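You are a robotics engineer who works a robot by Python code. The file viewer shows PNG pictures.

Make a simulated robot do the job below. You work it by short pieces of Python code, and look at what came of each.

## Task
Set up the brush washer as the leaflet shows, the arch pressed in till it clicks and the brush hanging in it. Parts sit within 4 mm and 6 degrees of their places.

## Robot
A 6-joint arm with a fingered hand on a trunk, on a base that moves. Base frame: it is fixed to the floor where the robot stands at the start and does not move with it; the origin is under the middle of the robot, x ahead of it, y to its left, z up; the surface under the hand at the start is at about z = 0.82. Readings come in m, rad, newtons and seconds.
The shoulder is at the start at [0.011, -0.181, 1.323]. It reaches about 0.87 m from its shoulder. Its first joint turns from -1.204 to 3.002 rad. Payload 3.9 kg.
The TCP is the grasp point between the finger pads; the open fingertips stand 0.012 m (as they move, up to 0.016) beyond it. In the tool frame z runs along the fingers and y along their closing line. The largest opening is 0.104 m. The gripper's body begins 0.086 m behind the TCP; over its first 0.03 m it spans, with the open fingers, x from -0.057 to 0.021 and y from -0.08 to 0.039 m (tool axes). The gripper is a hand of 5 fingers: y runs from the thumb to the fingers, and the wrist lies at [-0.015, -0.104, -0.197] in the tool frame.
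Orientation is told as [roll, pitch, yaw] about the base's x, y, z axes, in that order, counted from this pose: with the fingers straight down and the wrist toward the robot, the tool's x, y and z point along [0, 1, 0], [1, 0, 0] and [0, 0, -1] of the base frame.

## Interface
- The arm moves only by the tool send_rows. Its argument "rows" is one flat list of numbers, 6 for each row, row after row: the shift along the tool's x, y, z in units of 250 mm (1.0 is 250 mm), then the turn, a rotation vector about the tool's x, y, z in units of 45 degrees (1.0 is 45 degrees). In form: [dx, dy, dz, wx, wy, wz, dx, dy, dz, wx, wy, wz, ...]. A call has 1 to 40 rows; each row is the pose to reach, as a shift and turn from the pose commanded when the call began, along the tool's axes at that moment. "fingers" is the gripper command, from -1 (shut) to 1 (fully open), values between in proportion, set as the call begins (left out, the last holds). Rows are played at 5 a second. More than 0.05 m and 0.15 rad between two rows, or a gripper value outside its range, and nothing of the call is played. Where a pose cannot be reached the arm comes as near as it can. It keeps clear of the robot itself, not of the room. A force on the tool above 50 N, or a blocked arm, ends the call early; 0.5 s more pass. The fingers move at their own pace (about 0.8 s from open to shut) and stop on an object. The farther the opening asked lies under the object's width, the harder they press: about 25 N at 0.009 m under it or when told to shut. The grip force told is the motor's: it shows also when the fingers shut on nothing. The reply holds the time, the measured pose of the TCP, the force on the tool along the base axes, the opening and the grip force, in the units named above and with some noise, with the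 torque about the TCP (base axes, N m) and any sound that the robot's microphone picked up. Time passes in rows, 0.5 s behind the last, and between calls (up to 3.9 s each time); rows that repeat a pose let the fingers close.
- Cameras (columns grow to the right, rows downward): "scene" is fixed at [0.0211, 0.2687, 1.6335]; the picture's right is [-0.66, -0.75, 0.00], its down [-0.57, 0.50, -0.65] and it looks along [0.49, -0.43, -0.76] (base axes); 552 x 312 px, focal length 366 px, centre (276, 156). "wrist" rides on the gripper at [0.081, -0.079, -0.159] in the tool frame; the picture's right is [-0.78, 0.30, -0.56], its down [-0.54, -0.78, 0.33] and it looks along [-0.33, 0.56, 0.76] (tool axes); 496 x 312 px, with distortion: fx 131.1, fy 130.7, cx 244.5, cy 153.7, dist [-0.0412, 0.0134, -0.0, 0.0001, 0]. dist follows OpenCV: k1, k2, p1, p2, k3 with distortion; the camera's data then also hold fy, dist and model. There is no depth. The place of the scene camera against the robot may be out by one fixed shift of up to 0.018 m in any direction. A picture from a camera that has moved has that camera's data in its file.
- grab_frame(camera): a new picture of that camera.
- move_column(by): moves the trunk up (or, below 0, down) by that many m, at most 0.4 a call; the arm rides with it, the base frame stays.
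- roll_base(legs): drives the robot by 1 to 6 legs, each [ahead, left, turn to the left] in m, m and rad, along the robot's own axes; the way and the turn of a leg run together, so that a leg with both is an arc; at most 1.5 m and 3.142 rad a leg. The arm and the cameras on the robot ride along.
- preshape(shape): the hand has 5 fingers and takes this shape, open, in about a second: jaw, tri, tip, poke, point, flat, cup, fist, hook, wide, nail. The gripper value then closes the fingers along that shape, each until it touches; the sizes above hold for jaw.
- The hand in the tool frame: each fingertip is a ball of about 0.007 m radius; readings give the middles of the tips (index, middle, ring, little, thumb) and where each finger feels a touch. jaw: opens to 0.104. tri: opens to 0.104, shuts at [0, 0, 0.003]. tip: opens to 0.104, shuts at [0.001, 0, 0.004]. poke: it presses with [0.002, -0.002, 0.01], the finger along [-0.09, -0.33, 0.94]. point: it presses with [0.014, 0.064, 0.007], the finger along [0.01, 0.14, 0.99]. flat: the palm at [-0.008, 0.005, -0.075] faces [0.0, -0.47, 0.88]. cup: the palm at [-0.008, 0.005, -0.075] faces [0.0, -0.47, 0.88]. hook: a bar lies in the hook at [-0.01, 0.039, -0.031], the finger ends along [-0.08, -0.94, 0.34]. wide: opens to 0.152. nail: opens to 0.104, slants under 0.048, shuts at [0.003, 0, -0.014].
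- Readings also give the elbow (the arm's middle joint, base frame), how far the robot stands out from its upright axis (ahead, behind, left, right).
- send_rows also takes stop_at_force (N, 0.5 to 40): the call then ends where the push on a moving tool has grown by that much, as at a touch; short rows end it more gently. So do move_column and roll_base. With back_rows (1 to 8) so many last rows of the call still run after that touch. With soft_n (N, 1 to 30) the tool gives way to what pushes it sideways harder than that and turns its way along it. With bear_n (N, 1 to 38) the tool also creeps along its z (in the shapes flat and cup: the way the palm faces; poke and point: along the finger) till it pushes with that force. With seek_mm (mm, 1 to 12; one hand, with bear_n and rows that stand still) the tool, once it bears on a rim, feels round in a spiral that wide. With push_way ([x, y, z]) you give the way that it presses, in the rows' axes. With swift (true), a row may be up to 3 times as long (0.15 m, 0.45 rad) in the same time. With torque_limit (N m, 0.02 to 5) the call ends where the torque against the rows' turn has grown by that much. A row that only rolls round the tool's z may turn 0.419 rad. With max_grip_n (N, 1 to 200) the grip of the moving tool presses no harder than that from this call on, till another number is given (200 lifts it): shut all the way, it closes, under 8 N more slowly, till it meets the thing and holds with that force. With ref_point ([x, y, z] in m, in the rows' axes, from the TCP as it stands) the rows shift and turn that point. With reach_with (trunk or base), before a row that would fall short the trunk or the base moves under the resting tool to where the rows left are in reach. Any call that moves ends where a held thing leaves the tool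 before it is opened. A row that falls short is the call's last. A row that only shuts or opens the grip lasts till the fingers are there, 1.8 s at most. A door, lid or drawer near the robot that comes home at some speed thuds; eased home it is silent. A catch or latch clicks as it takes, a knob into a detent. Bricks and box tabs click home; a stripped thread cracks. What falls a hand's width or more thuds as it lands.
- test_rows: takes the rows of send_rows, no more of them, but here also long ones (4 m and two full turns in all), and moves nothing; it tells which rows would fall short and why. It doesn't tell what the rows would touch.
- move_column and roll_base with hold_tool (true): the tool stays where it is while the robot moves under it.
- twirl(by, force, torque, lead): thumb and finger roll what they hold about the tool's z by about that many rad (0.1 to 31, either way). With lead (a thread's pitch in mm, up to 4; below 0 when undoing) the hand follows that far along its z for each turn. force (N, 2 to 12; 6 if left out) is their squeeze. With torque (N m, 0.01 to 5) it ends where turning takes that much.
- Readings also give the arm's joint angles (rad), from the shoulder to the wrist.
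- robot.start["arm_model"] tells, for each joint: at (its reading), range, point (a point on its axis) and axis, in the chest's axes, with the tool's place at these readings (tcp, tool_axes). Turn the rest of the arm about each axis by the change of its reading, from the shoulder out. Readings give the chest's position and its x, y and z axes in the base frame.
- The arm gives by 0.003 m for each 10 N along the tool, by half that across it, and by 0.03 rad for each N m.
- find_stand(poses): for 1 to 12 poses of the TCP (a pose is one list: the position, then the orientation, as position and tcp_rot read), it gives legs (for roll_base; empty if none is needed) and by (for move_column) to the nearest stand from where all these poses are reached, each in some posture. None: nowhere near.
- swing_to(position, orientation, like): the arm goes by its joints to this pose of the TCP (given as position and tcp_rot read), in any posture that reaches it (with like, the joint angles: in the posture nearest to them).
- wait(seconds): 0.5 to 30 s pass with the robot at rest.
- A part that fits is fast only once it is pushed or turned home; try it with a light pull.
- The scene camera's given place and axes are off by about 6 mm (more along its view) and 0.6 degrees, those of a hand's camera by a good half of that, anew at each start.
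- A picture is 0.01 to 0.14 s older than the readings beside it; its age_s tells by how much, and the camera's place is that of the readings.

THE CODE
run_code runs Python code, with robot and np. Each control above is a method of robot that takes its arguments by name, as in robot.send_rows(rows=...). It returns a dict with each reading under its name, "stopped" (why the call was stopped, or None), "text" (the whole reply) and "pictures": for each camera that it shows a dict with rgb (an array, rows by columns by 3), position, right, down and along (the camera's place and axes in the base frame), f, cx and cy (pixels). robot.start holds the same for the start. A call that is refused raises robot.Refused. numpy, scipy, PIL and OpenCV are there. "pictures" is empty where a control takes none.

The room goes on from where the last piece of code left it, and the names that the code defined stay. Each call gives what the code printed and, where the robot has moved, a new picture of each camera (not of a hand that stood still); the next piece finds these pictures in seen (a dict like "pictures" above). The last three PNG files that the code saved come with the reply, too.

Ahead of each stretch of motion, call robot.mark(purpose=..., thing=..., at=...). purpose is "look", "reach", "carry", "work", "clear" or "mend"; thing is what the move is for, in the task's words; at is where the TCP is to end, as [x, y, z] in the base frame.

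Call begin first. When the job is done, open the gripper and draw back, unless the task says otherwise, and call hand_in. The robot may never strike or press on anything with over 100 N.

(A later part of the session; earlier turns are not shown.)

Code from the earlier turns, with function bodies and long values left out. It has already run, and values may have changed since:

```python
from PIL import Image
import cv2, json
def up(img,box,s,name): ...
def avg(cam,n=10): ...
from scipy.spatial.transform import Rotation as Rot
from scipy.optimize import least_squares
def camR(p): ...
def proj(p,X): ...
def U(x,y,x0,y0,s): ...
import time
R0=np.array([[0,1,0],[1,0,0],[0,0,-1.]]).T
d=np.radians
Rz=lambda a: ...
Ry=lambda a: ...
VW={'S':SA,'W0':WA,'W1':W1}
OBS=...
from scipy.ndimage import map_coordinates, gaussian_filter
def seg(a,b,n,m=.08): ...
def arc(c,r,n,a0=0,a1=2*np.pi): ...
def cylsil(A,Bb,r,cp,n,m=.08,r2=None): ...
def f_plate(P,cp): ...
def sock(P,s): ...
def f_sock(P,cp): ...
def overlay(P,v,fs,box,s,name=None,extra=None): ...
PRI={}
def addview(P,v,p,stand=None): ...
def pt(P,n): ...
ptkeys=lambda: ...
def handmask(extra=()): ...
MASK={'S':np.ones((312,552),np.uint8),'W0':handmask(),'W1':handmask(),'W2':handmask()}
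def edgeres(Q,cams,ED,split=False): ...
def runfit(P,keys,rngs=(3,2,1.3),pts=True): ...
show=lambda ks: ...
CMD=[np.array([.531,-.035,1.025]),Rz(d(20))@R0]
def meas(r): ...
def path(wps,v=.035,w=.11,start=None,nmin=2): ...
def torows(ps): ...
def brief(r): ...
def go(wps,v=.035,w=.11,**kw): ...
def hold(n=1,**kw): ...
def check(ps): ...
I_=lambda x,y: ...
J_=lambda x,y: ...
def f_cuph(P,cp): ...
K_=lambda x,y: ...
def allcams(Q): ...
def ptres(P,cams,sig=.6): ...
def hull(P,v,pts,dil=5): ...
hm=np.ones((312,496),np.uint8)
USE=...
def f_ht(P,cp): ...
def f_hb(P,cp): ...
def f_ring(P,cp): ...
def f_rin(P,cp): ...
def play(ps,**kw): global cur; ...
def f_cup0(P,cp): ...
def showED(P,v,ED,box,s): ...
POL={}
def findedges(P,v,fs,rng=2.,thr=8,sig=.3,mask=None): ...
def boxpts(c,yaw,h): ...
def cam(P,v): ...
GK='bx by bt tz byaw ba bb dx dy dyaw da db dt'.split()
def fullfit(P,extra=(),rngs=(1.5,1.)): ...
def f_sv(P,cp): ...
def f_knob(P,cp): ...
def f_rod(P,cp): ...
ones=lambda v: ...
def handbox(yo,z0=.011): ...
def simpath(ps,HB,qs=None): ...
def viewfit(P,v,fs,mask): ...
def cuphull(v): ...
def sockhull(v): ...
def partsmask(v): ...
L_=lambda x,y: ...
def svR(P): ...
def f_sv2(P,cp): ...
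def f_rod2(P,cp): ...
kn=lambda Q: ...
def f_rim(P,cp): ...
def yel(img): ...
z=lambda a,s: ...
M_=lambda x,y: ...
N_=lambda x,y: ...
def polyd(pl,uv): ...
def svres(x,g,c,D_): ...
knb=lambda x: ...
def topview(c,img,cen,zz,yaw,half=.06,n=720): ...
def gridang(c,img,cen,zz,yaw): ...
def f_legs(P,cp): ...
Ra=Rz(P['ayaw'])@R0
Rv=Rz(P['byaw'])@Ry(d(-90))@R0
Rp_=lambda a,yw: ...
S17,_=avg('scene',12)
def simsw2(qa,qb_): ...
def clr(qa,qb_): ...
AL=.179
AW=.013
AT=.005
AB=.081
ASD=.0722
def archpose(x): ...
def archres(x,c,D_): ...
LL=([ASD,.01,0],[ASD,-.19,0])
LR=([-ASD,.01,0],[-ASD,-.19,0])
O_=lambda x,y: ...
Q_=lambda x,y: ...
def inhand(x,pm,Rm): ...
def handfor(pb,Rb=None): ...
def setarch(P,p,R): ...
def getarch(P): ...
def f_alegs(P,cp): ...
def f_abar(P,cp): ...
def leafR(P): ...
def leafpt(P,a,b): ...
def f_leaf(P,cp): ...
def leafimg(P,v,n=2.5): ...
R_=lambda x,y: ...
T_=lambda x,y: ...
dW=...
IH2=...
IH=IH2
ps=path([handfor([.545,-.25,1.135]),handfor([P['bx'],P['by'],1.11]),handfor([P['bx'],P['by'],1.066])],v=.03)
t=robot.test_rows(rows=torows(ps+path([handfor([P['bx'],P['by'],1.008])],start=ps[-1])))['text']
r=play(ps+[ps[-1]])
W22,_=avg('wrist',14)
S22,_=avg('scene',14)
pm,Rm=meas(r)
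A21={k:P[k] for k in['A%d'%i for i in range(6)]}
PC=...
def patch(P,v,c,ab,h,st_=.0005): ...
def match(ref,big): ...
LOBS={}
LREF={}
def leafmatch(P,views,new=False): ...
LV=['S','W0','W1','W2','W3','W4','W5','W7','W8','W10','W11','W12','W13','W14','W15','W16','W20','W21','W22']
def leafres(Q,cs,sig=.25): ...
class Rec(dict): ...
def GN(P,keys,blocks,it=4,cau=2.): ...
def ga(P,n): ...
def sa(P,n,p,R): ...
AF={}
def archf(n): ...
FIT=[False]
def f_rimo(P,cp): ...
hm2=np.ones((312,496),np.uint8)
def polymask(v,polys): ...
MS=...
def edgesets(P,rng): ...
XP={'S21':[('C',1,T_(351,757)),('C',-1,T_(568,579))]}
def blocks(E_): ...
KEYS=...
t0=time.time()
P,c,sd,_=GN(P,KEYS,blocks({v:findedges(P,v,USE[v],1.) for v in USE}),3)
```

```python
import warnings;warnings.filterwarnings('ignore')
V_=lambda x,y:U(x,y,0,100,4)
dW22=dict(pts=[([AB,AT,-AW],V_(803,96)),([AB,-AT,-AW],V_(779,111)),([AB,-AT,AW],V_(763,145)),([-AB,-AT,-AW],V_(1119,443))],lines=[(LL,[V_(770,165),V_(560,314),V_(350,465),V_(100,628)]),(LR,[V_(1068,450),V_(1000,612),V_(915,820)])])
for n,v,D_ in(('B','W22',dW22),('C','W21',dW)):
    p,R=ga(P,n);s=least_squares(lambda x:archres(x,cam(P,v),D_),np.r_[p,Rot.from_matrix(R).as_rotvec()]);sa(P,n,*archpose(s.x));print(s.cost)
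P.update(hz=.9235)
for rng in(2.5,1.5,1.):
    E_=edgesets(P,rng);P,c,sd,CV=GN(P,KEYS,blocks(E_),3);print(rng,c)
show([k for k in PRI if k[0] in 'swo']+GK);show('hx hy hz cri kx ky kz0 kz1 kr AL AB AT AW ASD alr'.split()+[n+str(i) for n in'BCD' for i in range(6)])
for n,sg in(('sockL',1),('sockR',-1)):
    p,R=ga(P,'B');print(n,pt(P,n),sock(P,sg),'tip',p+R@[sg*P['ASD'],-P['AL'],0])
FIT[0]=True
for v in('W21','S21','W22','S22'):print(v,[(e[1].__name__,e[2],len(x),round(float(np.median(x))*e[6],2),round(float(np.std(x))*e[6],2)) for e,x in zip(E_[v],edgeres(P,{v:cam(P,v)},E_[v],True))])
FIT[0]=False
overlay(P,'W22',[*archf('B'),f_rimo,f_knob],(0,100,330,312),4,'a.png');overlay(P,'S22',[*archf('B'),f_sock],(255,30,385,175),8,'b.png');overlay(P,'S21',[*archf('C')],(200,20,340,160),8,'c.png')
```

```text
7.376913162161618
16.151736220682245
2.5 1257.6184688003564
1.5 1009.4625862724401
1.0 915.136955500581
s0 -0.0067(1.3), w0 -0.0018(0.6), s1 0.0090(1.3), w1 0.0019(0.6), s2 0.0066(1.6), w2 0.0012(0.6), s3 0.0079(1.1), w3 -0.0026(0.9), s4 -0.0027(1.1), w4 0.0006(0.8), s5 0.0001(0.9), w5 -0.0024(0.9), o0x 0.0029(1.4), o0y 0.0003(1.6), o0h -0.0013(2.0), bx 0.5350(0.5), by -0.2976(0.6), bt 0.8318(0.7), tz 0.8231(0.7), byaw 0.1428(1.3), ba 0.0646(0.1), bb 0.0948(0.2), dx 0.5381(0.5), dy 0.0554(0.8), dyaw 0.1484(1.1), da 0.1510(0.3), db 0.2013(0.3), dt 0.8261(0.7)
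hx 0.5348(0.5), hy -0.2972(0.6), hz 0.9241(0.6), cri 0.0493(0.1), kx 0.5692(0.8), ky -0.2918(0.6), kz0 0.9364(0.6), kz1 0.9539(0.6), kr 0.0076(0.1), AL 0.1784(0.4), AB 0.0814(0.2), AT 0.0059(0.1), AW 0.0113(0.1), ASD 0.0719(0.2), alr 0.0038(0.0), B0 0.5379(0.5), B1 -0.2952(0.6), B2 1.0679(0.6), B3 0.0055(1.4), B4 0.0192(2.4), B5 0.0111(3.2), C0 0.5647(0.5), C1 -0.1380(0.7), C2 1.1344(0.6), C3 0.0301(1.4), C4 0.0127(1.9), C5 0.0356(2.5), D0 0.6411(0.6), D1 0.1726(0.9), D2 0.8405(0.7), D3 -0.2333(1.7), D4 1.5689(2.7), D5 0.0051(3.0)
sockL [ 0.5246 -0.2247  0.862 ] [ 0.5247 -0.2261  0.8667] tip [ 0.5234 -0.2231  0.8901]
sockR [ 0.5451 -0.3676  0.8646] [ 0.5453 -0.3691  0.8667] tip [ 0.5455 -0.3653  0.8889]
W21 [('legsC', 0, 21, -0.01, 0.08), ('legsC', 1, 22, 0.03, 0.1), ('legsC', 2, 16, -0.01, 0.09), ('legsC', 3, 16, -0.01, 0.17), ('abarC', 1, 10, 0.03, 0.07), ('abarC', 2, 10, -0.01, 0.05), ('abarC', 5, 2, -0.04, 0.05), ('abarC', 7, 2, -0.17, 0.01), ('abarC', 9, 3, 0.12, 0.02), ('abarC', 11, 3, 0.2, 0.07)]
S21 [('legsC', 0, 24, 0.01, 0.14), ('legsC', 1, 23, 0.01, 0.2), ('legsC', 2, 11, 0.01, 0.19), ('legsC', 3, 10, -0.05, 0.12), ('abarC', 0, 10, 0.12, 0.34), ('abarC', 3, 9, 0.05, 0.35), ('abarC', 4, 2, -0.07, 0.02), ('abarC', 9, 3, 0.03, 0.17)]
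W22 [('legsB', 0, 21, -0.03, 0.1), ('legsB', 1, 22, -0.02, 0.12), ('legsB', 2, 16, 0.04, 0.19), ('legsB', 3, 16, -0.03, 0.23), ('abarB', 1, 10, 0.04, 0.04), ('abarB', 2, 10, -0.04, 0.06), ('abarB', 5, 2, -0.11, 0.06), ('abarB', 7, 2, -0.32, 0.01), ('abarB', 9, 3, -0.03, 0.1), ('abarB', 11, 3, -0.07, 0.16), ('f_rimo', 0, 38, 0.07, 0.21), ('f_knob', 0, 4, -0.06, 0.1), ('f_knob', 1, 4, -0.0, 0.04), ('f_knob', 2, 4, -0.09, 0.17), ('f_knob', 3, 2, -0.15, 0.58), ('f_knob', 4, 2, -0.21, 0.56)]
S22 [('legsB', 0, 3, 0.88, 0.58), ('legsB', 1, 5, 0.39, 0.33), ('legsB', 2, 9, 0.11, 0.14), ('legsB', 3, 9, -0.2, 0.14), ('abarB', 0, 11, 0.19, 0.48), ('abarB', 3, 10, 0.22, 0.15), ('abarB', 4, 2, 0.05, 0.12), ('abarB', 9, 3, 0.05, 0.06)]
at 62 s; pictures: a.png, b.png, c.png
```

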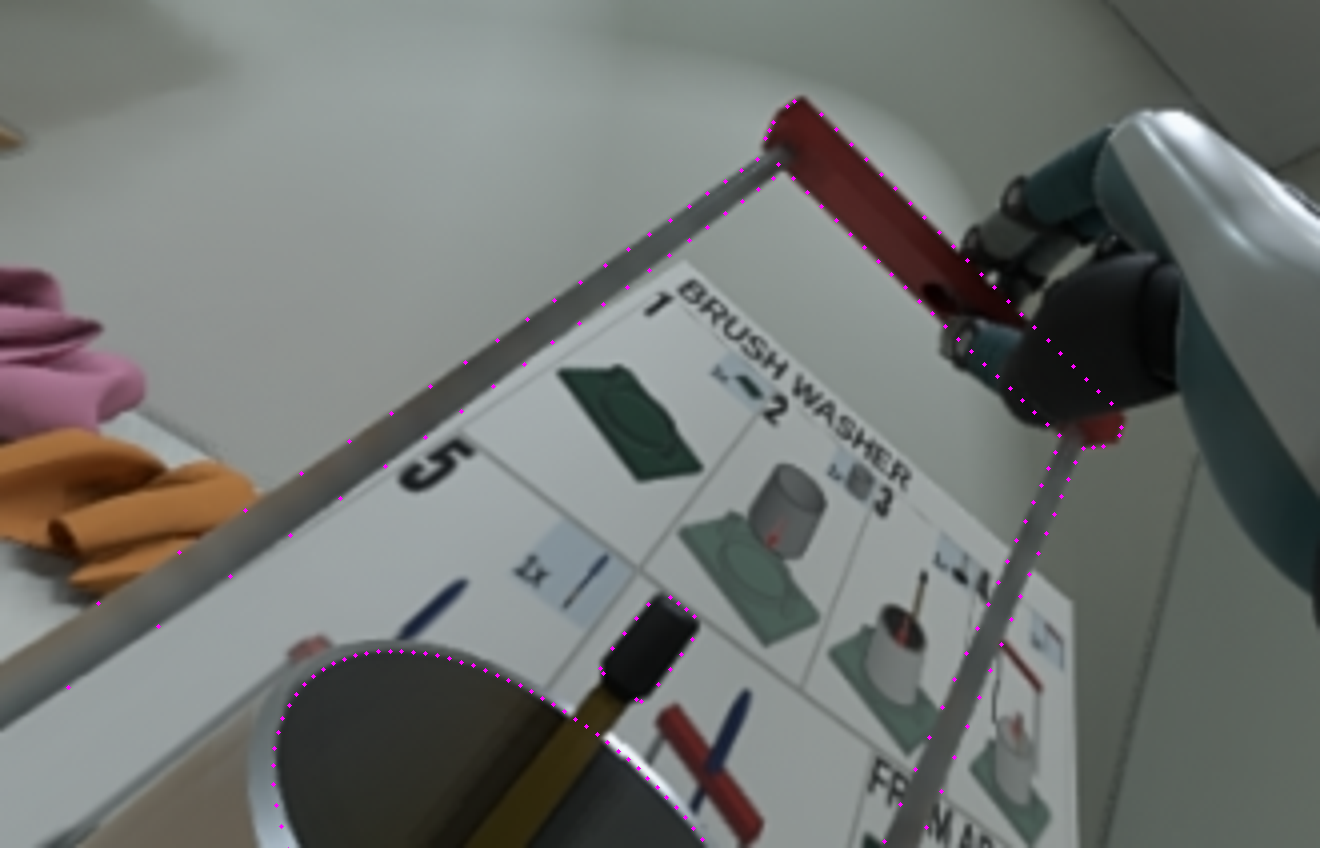

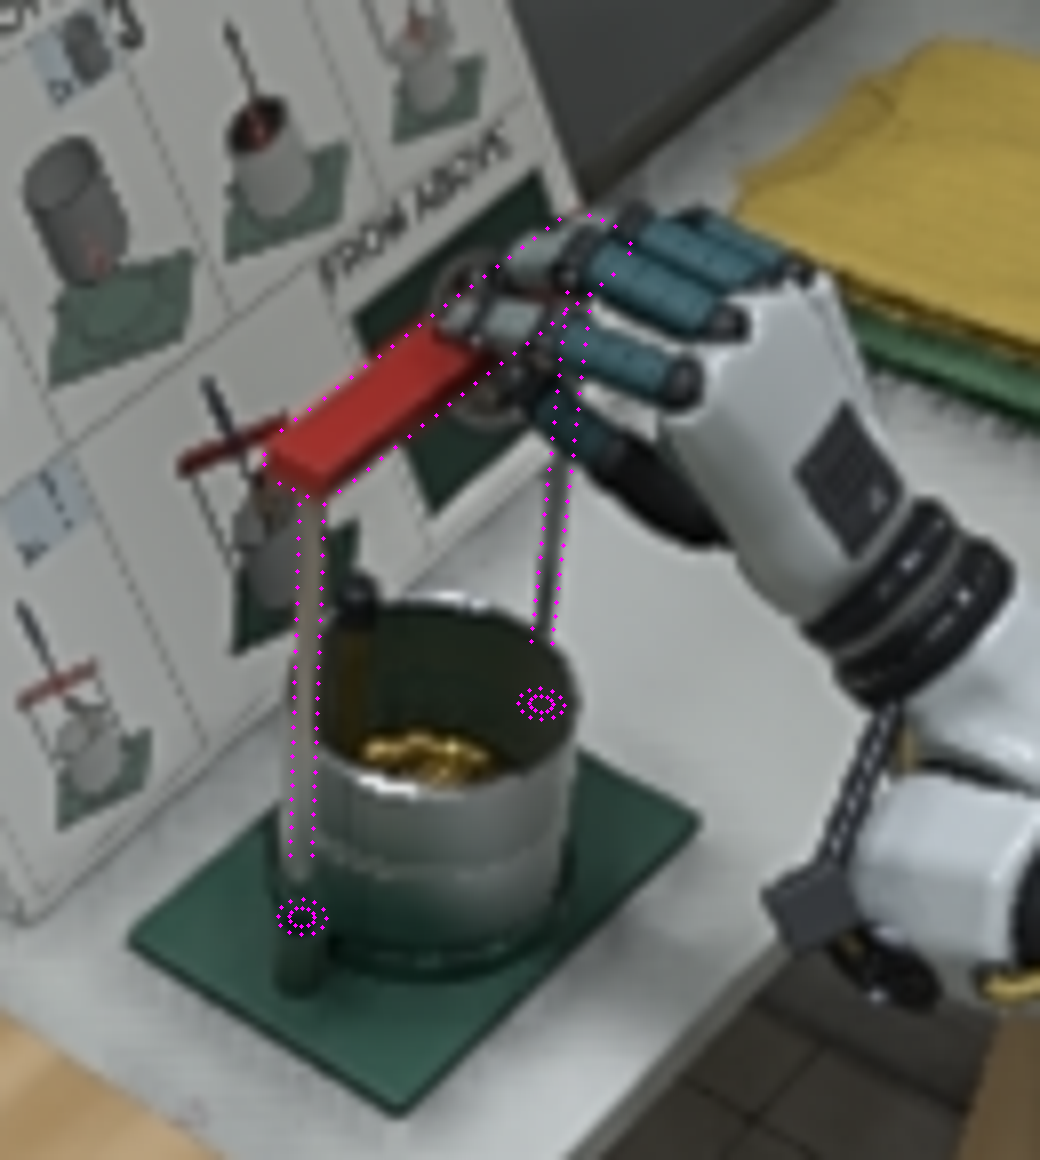

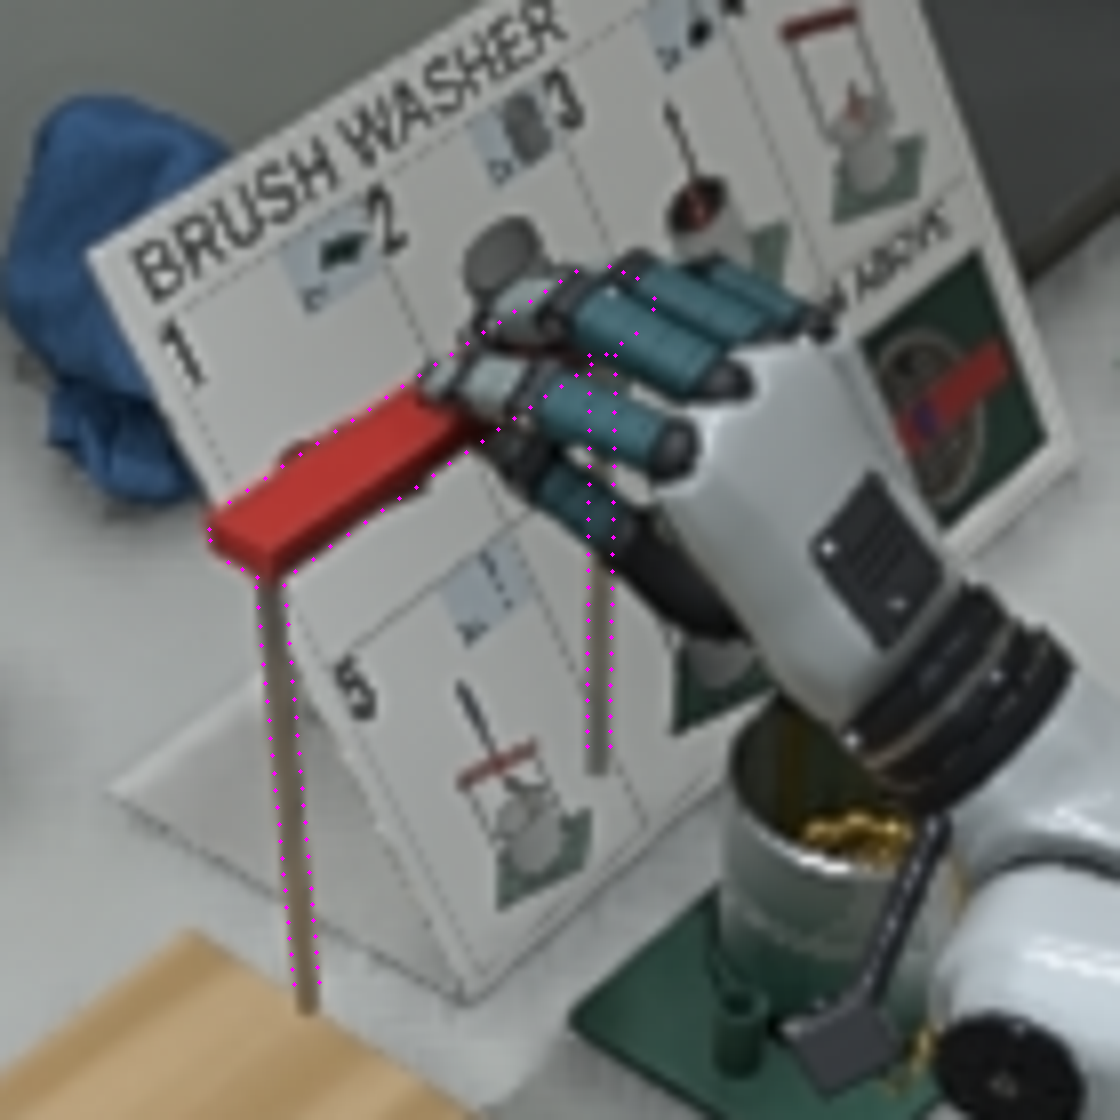

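```python
def ih(n,v):
    c=cam(P,v);Pn=dict(P);Pn.update({v+'_%d'%i:0 for i in range(6)});c0=cam(Pn,v);p,R=ga(P,n);Rc_=camR(c)
    return Rc_.T@(p-c['position']),Rc_.T@R
a,b=ih('C','W21'),ih('B','W22');print('creep',b[0]-a[0],np.degrees(Rot.from_matrix(a[1].T@b[1]).as_rotvec()))
SC=np.array([.5349,-.2969]);Rv=Rz(.1430)@Ry(d(-90))@R0 if 0 else Rv
def aim(n,ztip):
    p,R=ga(P,n);dR=Rv@R.T;return np.r_[SC,ztip+P['AL']]+dR@(CMD[0]-p),dR@CMD[1]
pn,Rn=aim('B',.868);print(pn-CMD[0])
r=play(path([(pn+[0,0,.008],Rn),(pn,Rn)],v=.008,w=.02)+[(pn,Rn)])
W23,_=avg('wrist',14);S23,_=avg('scene',14);addview(P,'W23',W23);VW['S23']=S23
for i in range(6):PRI['W23_%d'%i]=(0,.001 if i<3 else .002)
def locate(P,n,w,s_,smask,init=None):
    if init is not None:sa(P,n,*init)
    leafmatch(P,[w])
    for rng in(2.5,1.5,1.):
        Ew=findedges(P,w,archf(n),rng,mask=hm2,thr=6)+findedges(P,w,[f_rimo,f_knob],rng,mask=ones(w));Es=findedges(P,s_,archf(n),rng,mask=smask,thr=6)
        def f(Q):
            FIT[0]=True;cs={w:cam(Q,w),s_:cam(Q,s_)};o=np.r_[leafres(Q,cs),edgeres(Q,cs,Ew+Es)];FIT[0]=False;return o
        P,c,sd,_=GN(P,[n+str(i) for i in range(6)]+[w+'_%d'%i for i in range(6)],[f],3)
    p,R=ga(P,n);print('cost',round(c),'view',np.round([P[w+'_%d'%i]*1000 for i in range(6)],1),'bar',p,'rot deg',np.degrees([P[n+str(i)] for i in(3,4,5)]))
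    for sg in(1,-1):
        t=p+R@[sg*P['ASD'],-P['AL'],0];print('tip',t,'off mm',np.round((t[:2]-SC-sg*P['ASD']*Rv[:2,0])*1000,1))
    return P
sm23=polymask('S23',[[(306,70),(335,52),(385,90),(385,135),(335,105),(320,92),(314,83)],[(286,101),(332,109),(332,165),(286,165)]])
P=locate(P,'E','W23','S23',sm23,(np.r_[SC,.868+P['AL']],Rv))
overlay(P,'W23',[*archf('E'),f_rimo,f_knob],(0,100,330,312),4,'a.png');overlay(P,'S23',[*archf('E'),f_sock],(255,30,385,175),8,'b.png')
```

```text
creep [0.0001 0.0001 0.0002] [0.1697 0.3136 0.5388]
[-0.0031 -0.0017 -0.0214]
{'stopped': None, 't': 63.3, 'position': [0.5353, -0.3113, 1.0467], 'tcp_rot': [-1.732, -1.291, 1.925], 'wrist_force': [0.4, 0.5, -0.8], 'ft_torque': [-0.02, 0.01, 0.0], 'grip_width': 0.0042, 'grasp_force': 25.3, 'joint angles': [-0.18, 0.78, 0.0, 1.096, 0.508, 1.248, 0.089]}
fingertips: [[0.0074, 0.0086, 0.0035], [-0.0105, 0.0069, 0.0039], [-0.0266, 0.0013, -0.0024], [-0.0419, 0.0063, -0.0129], [0.0017, -0.0106, 0.002]]
touch: [[0.008, 0.0077, 0.0051], [-0.0099, 0.0031, 0.0026], [-0.0245, -0.0017, -0.0029], -, [0.0003, -0.007, 0.0021]]
joints allow a turn about the tool's z of: [2.269, -1.396]
cost 170 view [-0.9  0.3  0.6  1.9  2.2  0.9] bar [ 0.5356 -0.2974  1.0452] rot deg [ 0.0806 -0.1872 -0.0361]
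tip [ 0.526  -0.2259  0.8669] off mm [ 1.3 -0.2]
tip [ 0.5464 -0.3683  0.8667] off mm [ 1.2 -0.2]
at 63 s; pictures: scene, wrist, a.png, b.png
```

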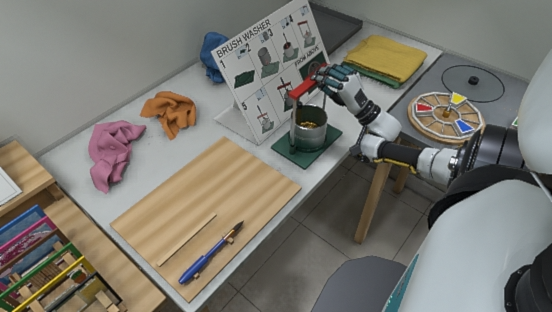

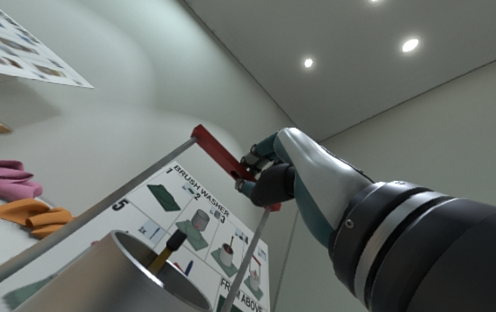

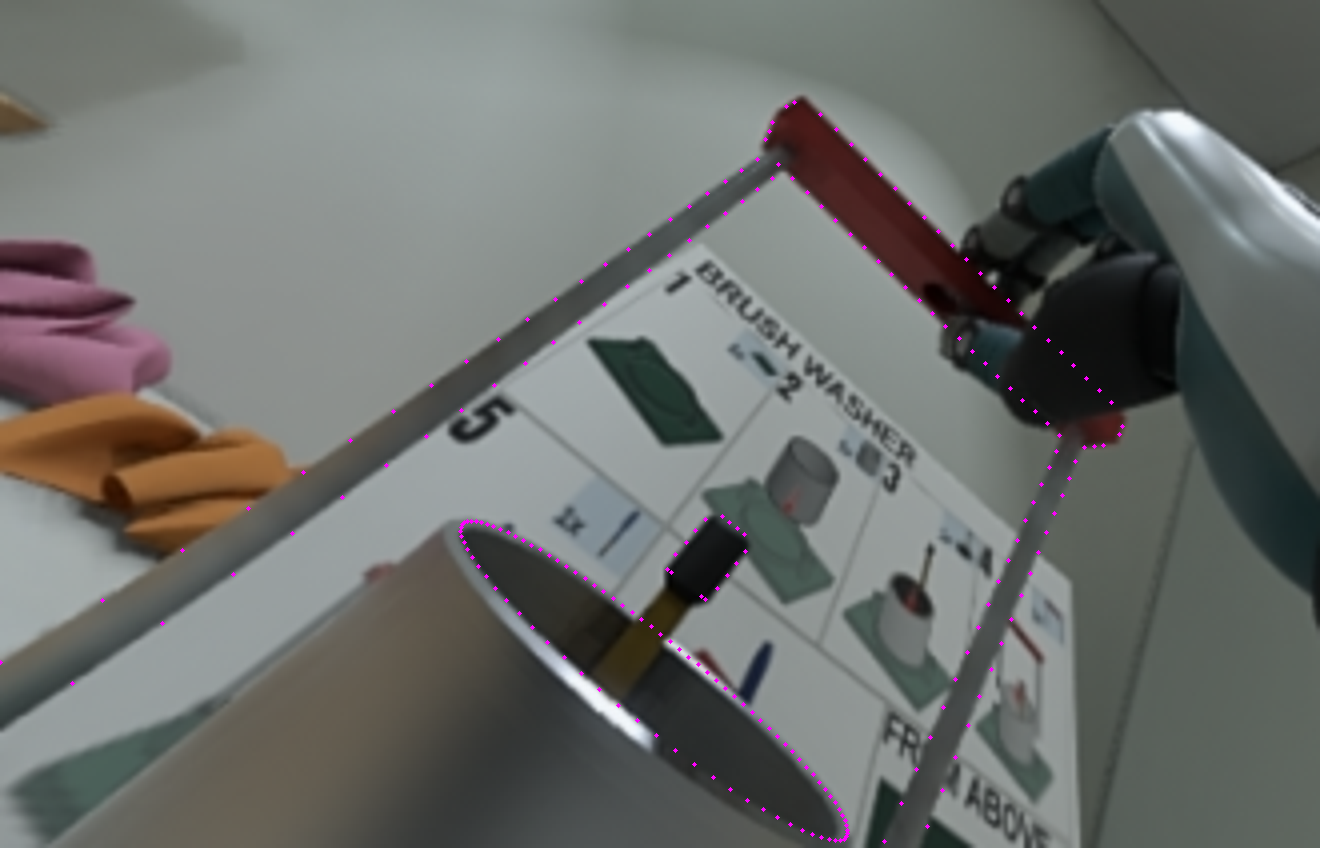

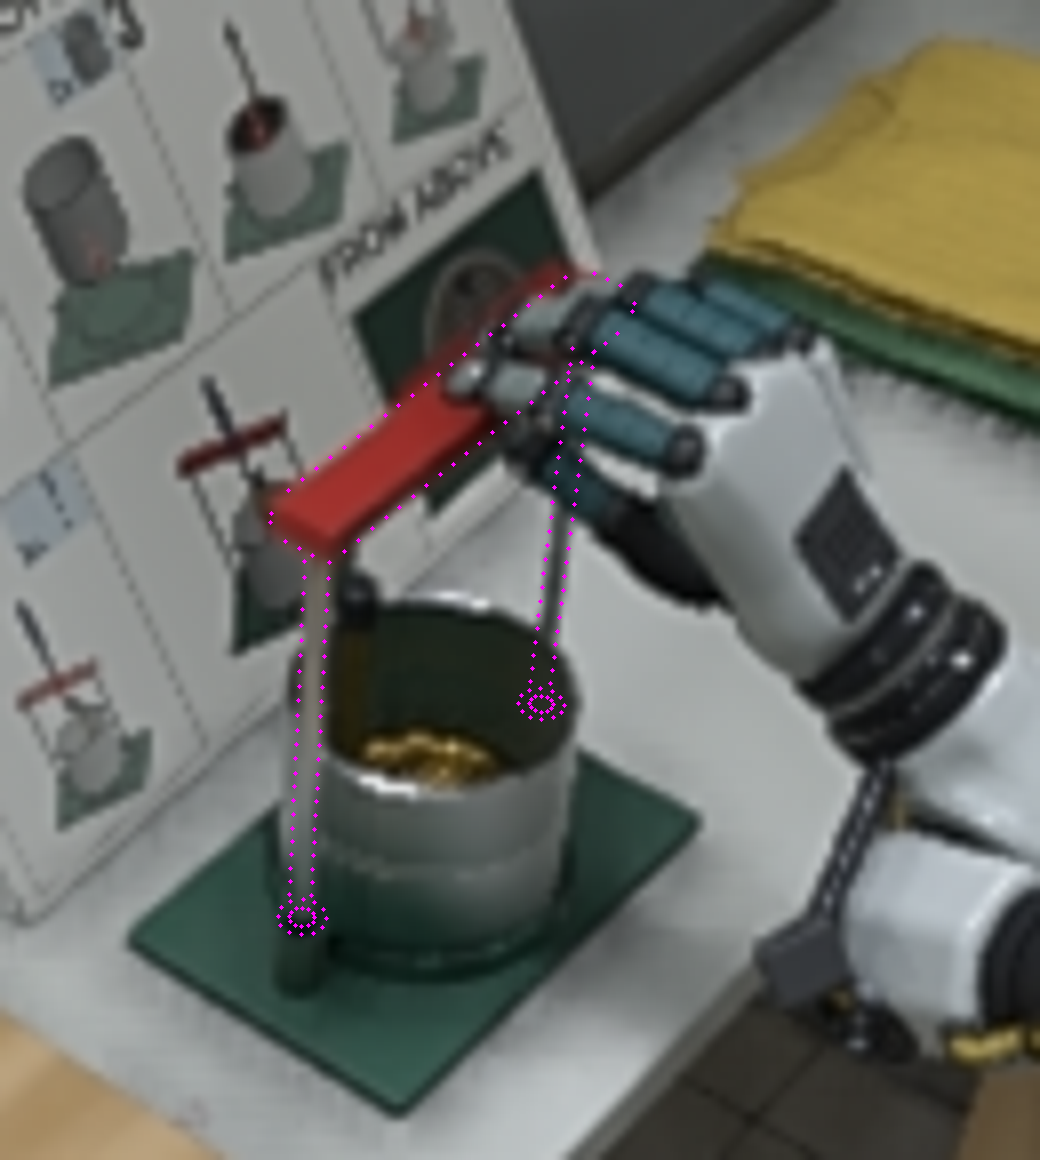

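```python
pn=CMD[0]+[-.0011,.0002,0];Rn=CMD[1]
robot.mark(purpose='work',thing='arch',at=(pn-[0,0,.033]).tolist())
ps=[(pn+[0,0,-z_],Rn) for z_ in[.001,.003,.006,.009,.012,.016,.020,.024,.028,.032,.036]]
r=play(ps,stop_at_force=6)
W24,_=avg('wrist',12);S24,_=avg('scene',12);addview(P,'W24',W24);VW['S24']=S24
for i in range(6):PRI['W24_%d'%i]=(0,.001 if i<3 else .002)
dz=r['position'][2]-1.0467
def smask(v,dz):
    k=-dz/.0027*.85;return polymask(v,[[(306,70+k),(335,52+k),(385,90+k),(385,135+k),(335,105+k),(320,92+k),(314,83+k)],[(286,101+k*.5),(332,109),(332,165),(286,165)]])
P=locate(P,'F','W24','S24',smask('S24',dz),(np.r_[SC,1.0452+dz],Rv))
overlay(P,'W24',[*archf('F'),f_rimo,f_knob],(0,100,330,312),4,'a.png');up(S24['rgb'],(255,45,385,175),8,'b.png')
```

```text
{'stopped': "stopped in row 5: the force on the tool changed by as much as was asked; the commanded pose now lies on the row's line, as far along as the tool got", 't': 64.7, 'position': [0.5342, -0.3102, 1.0448], 'tcp_rot': [-1.739, -1.29, 1.931], 'wrist_force': [0.3, 0.1, 1.2], 'ft_torque': [0.01, -0.07, 0.01], 'grip_width': 0.0048, 'grasp_force': 25.0, 'joint angles': [-0.18, 0.773, 0.0, 1.091, 0.503, 1.257, 0.087]}
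fingertips: [[0.007, 0.0098, 0.0037], [-0.0099, 0.0079, 0.0031], [-0.0271, 0.0027, -0.001], [-0.0419, 0.0063, -0.0129], [0.0012, -0.0109, 0.002]]
touch: [[0.0083, 0.0082, 0.0055], [-0.0089, 0.0038, 0.0039], [-0.0254, -0.0021, -0.0021], -, [0.0002, -0.0064, 0.0019]]
joints allow a turn about the tool's z of: [2.269, -1.396]
stopped in row 5: the force on the tool changed by as much as was asked; the commanded pose now lies on the row's line, as far along as the tool got
cost 274 view [ 1.3  0.1  0.   4.  -2.1 -0.2] bar [ 0.5324 -0.2971  1.046 ] rot deg [ 0.8752 -1.9156 -1.1186]
tip [ 0.5295 -0.2231  0.8685] off mm [4.8 2.6]
tip [ 0.5472 -0.3658  0.867 ] off mm [2.1 2.3]
at 65 s; pictures: scene, wrist, a.png, b.png
```

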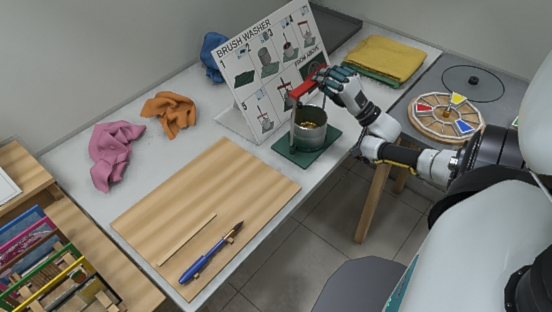

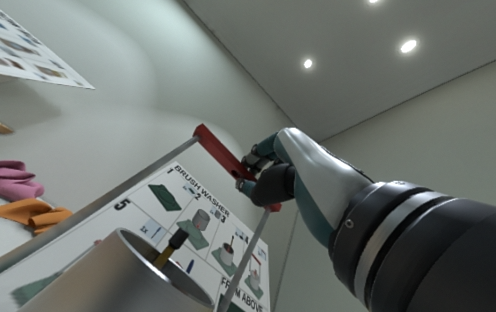

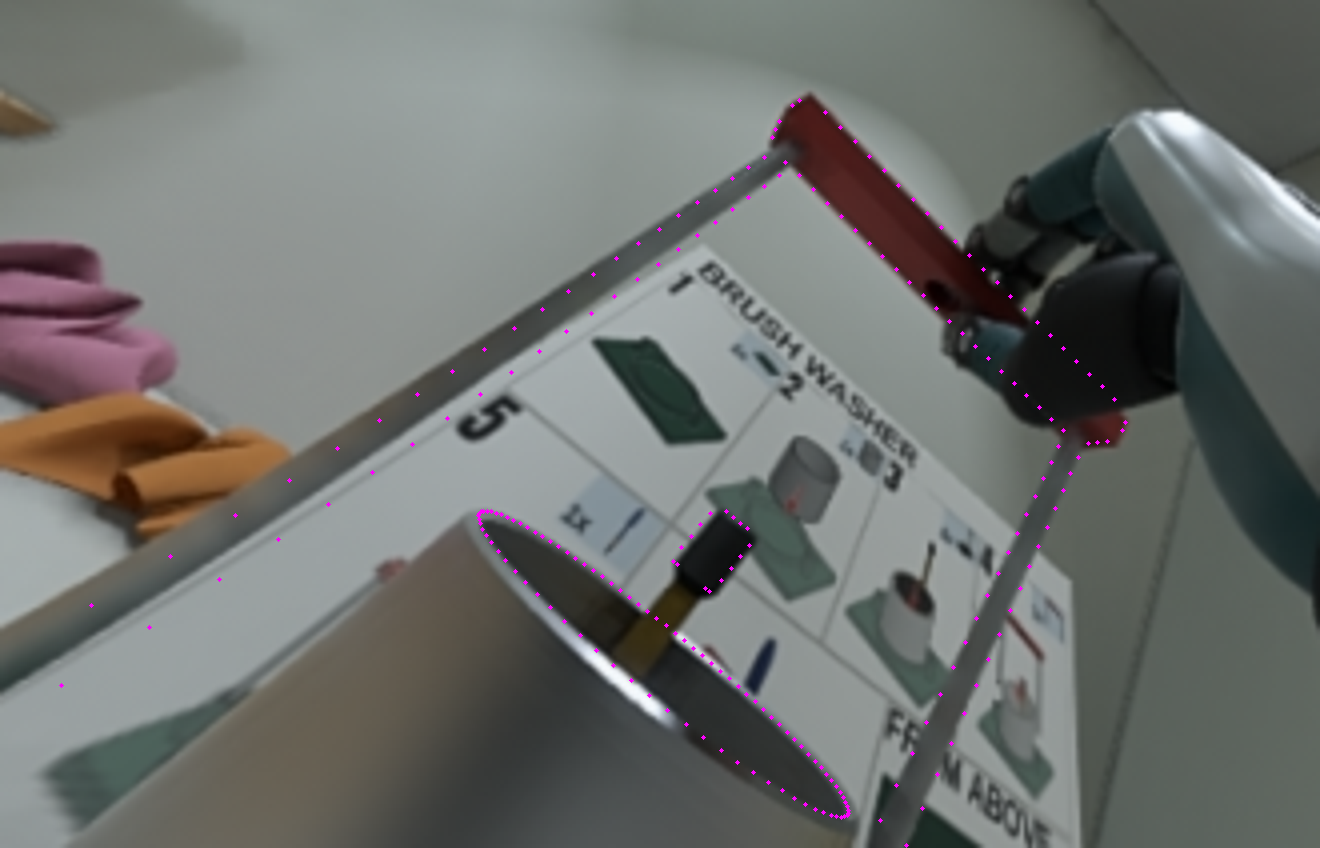

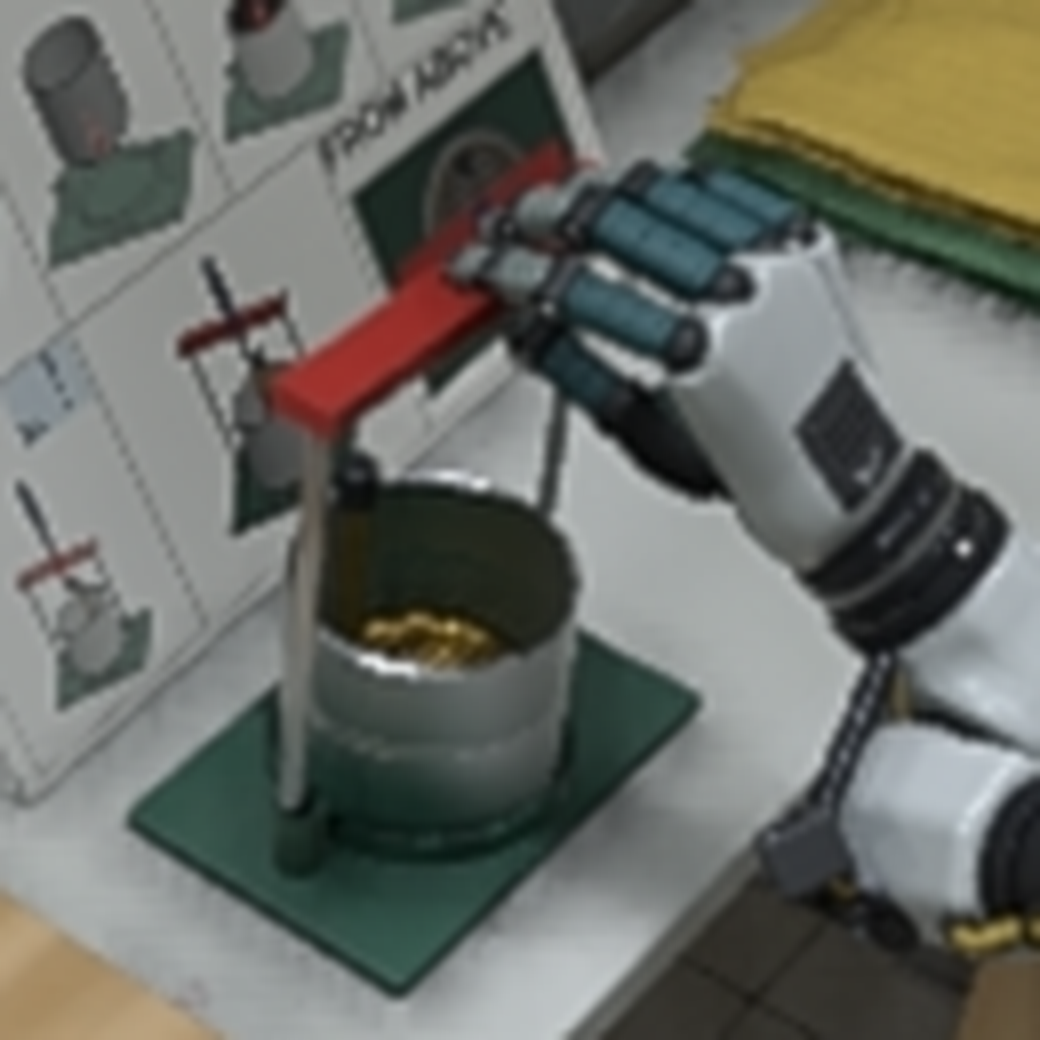

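```python
dW24=dict(pts=[([AB,AT,-AW],V_(811,94)),([AB,-AT,-AW],V_(785,108)),([AB,-AT,AW],V_(770,143)),([-AB,-AT,-AW],V_(1119,445))],lines=[(LL,[V_(775,160),V_(560,303),V_(350,440),V_(100,595)]),(LR,[V_(1068,450),V_(997,612),V_(903,820)])])
p,R=ga(P,'F');s=least_squares(lambda x:archres(x,cam(P,'W24'),dW24),np.r_[p,Rot.from_matrix(R).as_rotvec()]);print(s.cost)
P=locate(P,'F','W24','S24',smask('S24',dz),archpose(s.x))
overlay(P,'W24',[*archf('F'),f_rimo,f_knob],(0,100,330,312),4,'a.png');overlay(P,'S24',[*archf('F'),f_sock],(255,45,385,175),8,'b.png')
Image.fromarray(np.hstack([(255*(z(x['rgb'][125:162,278:308],16)/255.)**.65).astype(np.uint8) for x in(S17,S23,S24)])).save('c.png')
```

```text
6.219256466658772
cost 209 view [ 1.3  1.   0.3  7.2 -2.2 -0.7] bar [ 0.5327 -0.2975  1.045 ] rot deg [ 1.5787 -0.5826 -0.7529]
tip [ 0.5252 -0.2213  0.8686] off mm [0.5 4.4]
tip [ 0.5438 -0.3639  0.8648] off mm [-1.3  4.2]
at 65 s; pictures: a.png, b.png, c.png
```

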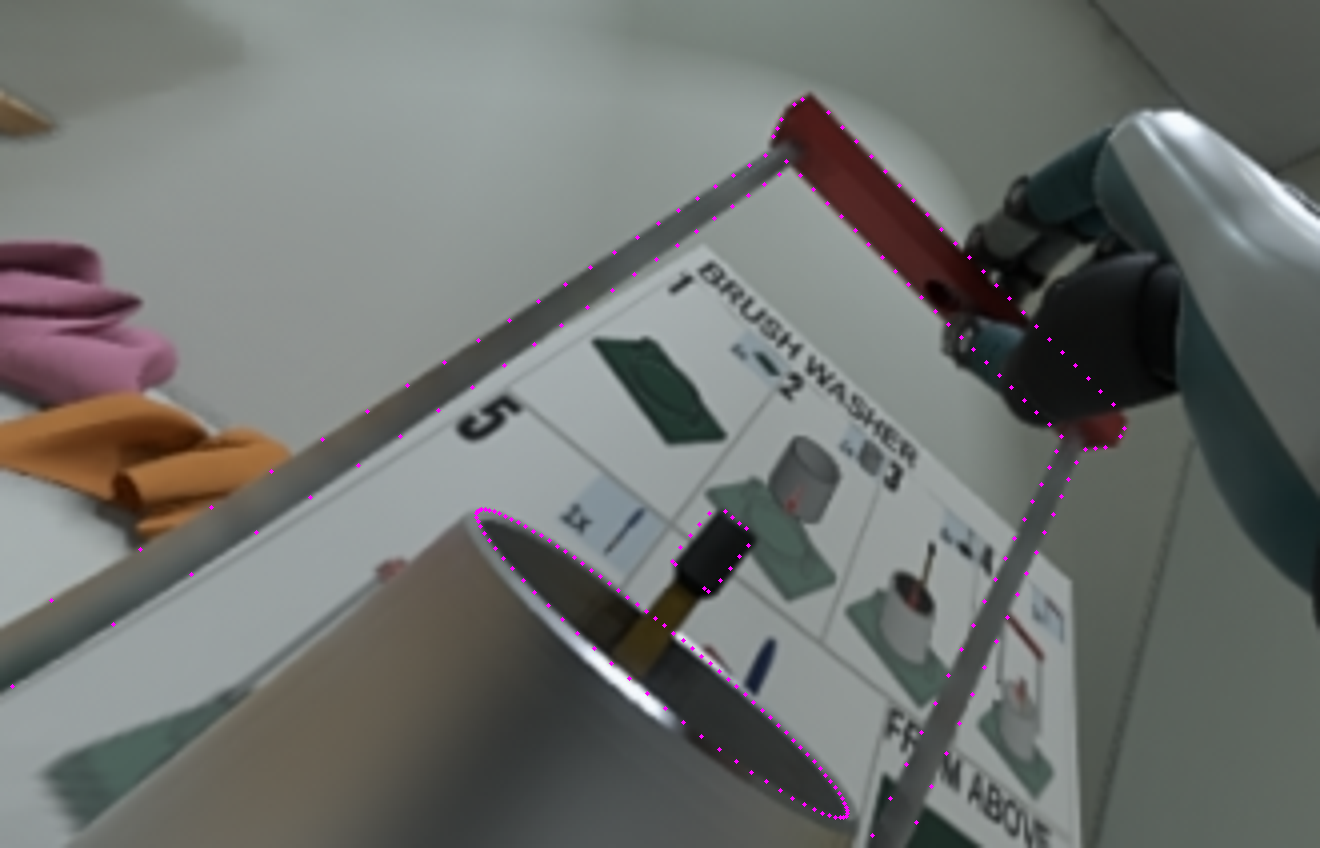

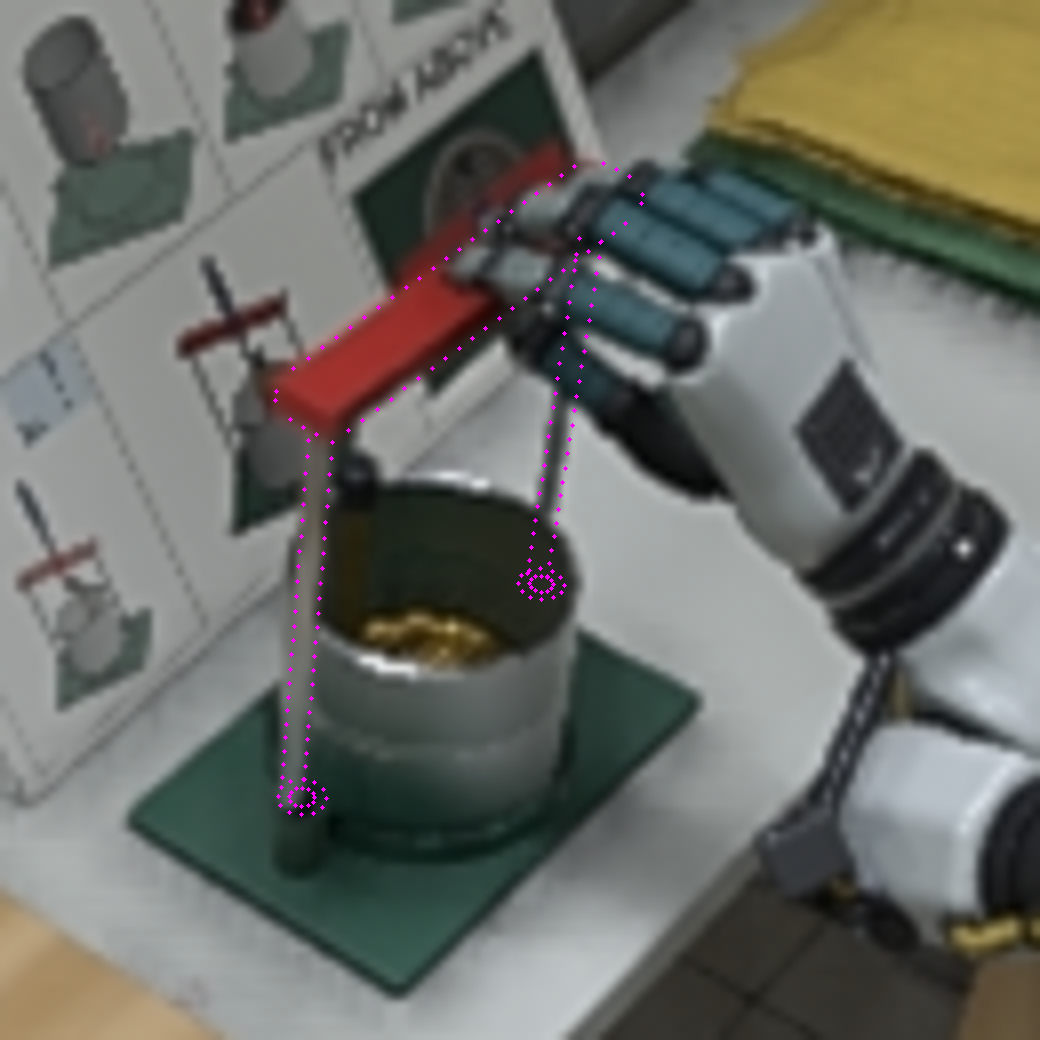

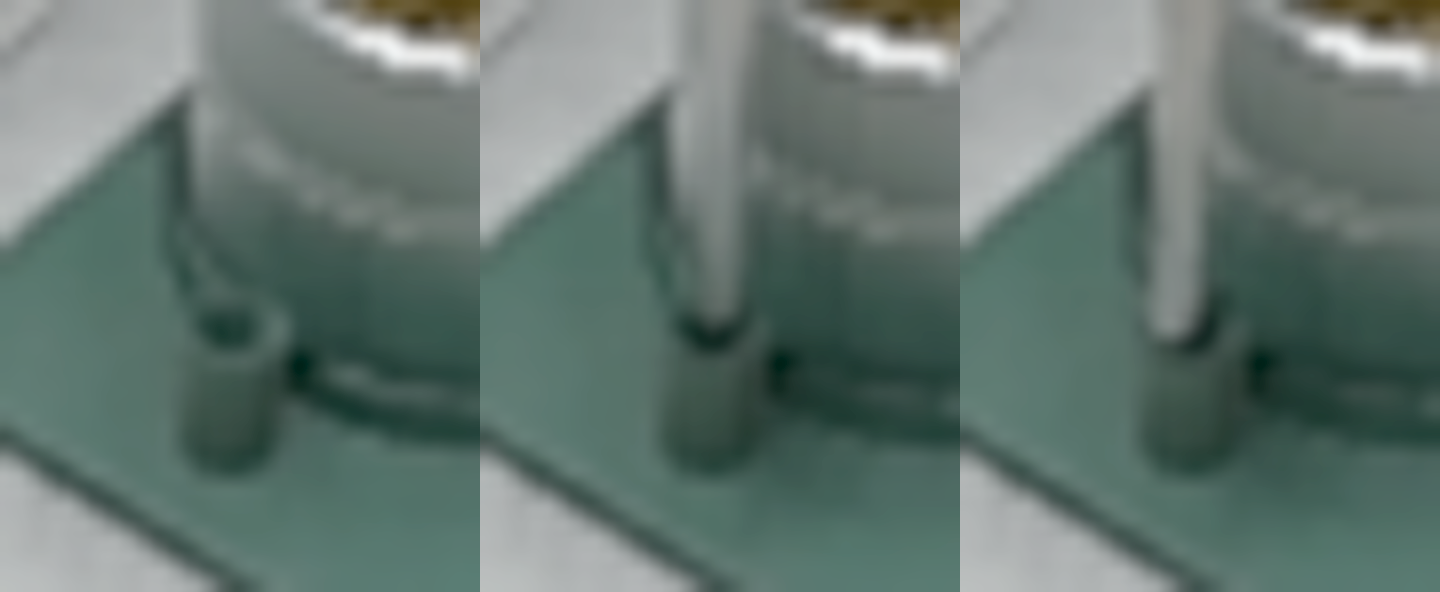

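```python
for v in('S','S7','S17','S23','S24'):
    mk=cuphull(v)*sockhull(v);ED_=findedges(P,v,[f_plate],1.2,mask=mk);Q,c,sdq,_=GN(P,['bx','by','byaw'],[lambda Q:edgeres(Q,{v:cam(Q,v)},ED_)],3);print(v,np.round([(Q[k]-P[k])*1000 for k in('bx','by','byaw')],2))
P.update(sLx=.5246,sLy=-.2254,sRx=.5452,sRy=-.3683,sz=.866,sro=.0083,sri=.0055)
def sk(P,s):return np.array([P['s%sx'%s],P['s%sy'%s],P['sz']])
def mk_sock(s):
    def f(P,cp):
        c=sk(P,s);b=np.r_[c[:2],P['bt']];a=np.arctan2(cp[1]-c[1],cp[0]-c[0])
        return cylsil(b,c,P['sro'],cp,6,.2)+[arc(c,P['sro'],8,a-1.1,a+1.1),arc(b,P['sro'],8,a-1.1,a+1.1),arc(c,P['sri'],8,a+np.pi-1.3,a+np.pi+1.3)]
    f.__name__='sock'+s;return f
fL,fR=mk_sock('L'),mk_sock('R')
def tile(v,s,fs,h=14,sc=12,gam=.6):
    u,w=np.round(proj(cam(P,v),sk(P,s)-[0,0,.008])[0]).astype(int);u=min(max(u,h),VW[v]['rgb'].shape[1]-h);w=min(max(w,h),312-h)
    keep=VW[v]['rgb'];VW[v]=dict(VW[v]);VW[v]['rgb']=(255*(keep/255.)**gam).astype(np.uint8);im=overlay(P,v,fs,(u-h,w-h,u+h,w+h),sc);VW[v]['rgb']=keep;return im
Image.fromarray(np.vstack([np.hstack([tile(v,'L',[fL]) for v in('W0','W7','W8','W3')]),np.hstack([tile('W14','L',[fL]),tile('W1','L',[fL]),tile('S','L',[fL]),tile('W4','L',[fL])]),np.hstack([tile(v,'R',[fR]) for v in('W0','W14','W16','S')])])).save('a.png')
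```

```text
S [ 0.49 -0.04  0.19]
S7 [ 0.54 -0.03  1.07]
S17 [ 0.52 -0.04  0.94]
S23 [ 0.51 -0.01  0.64]
S24 [ 0.52 -0.02  0.83]
at 65 s; pictures: a.png
```

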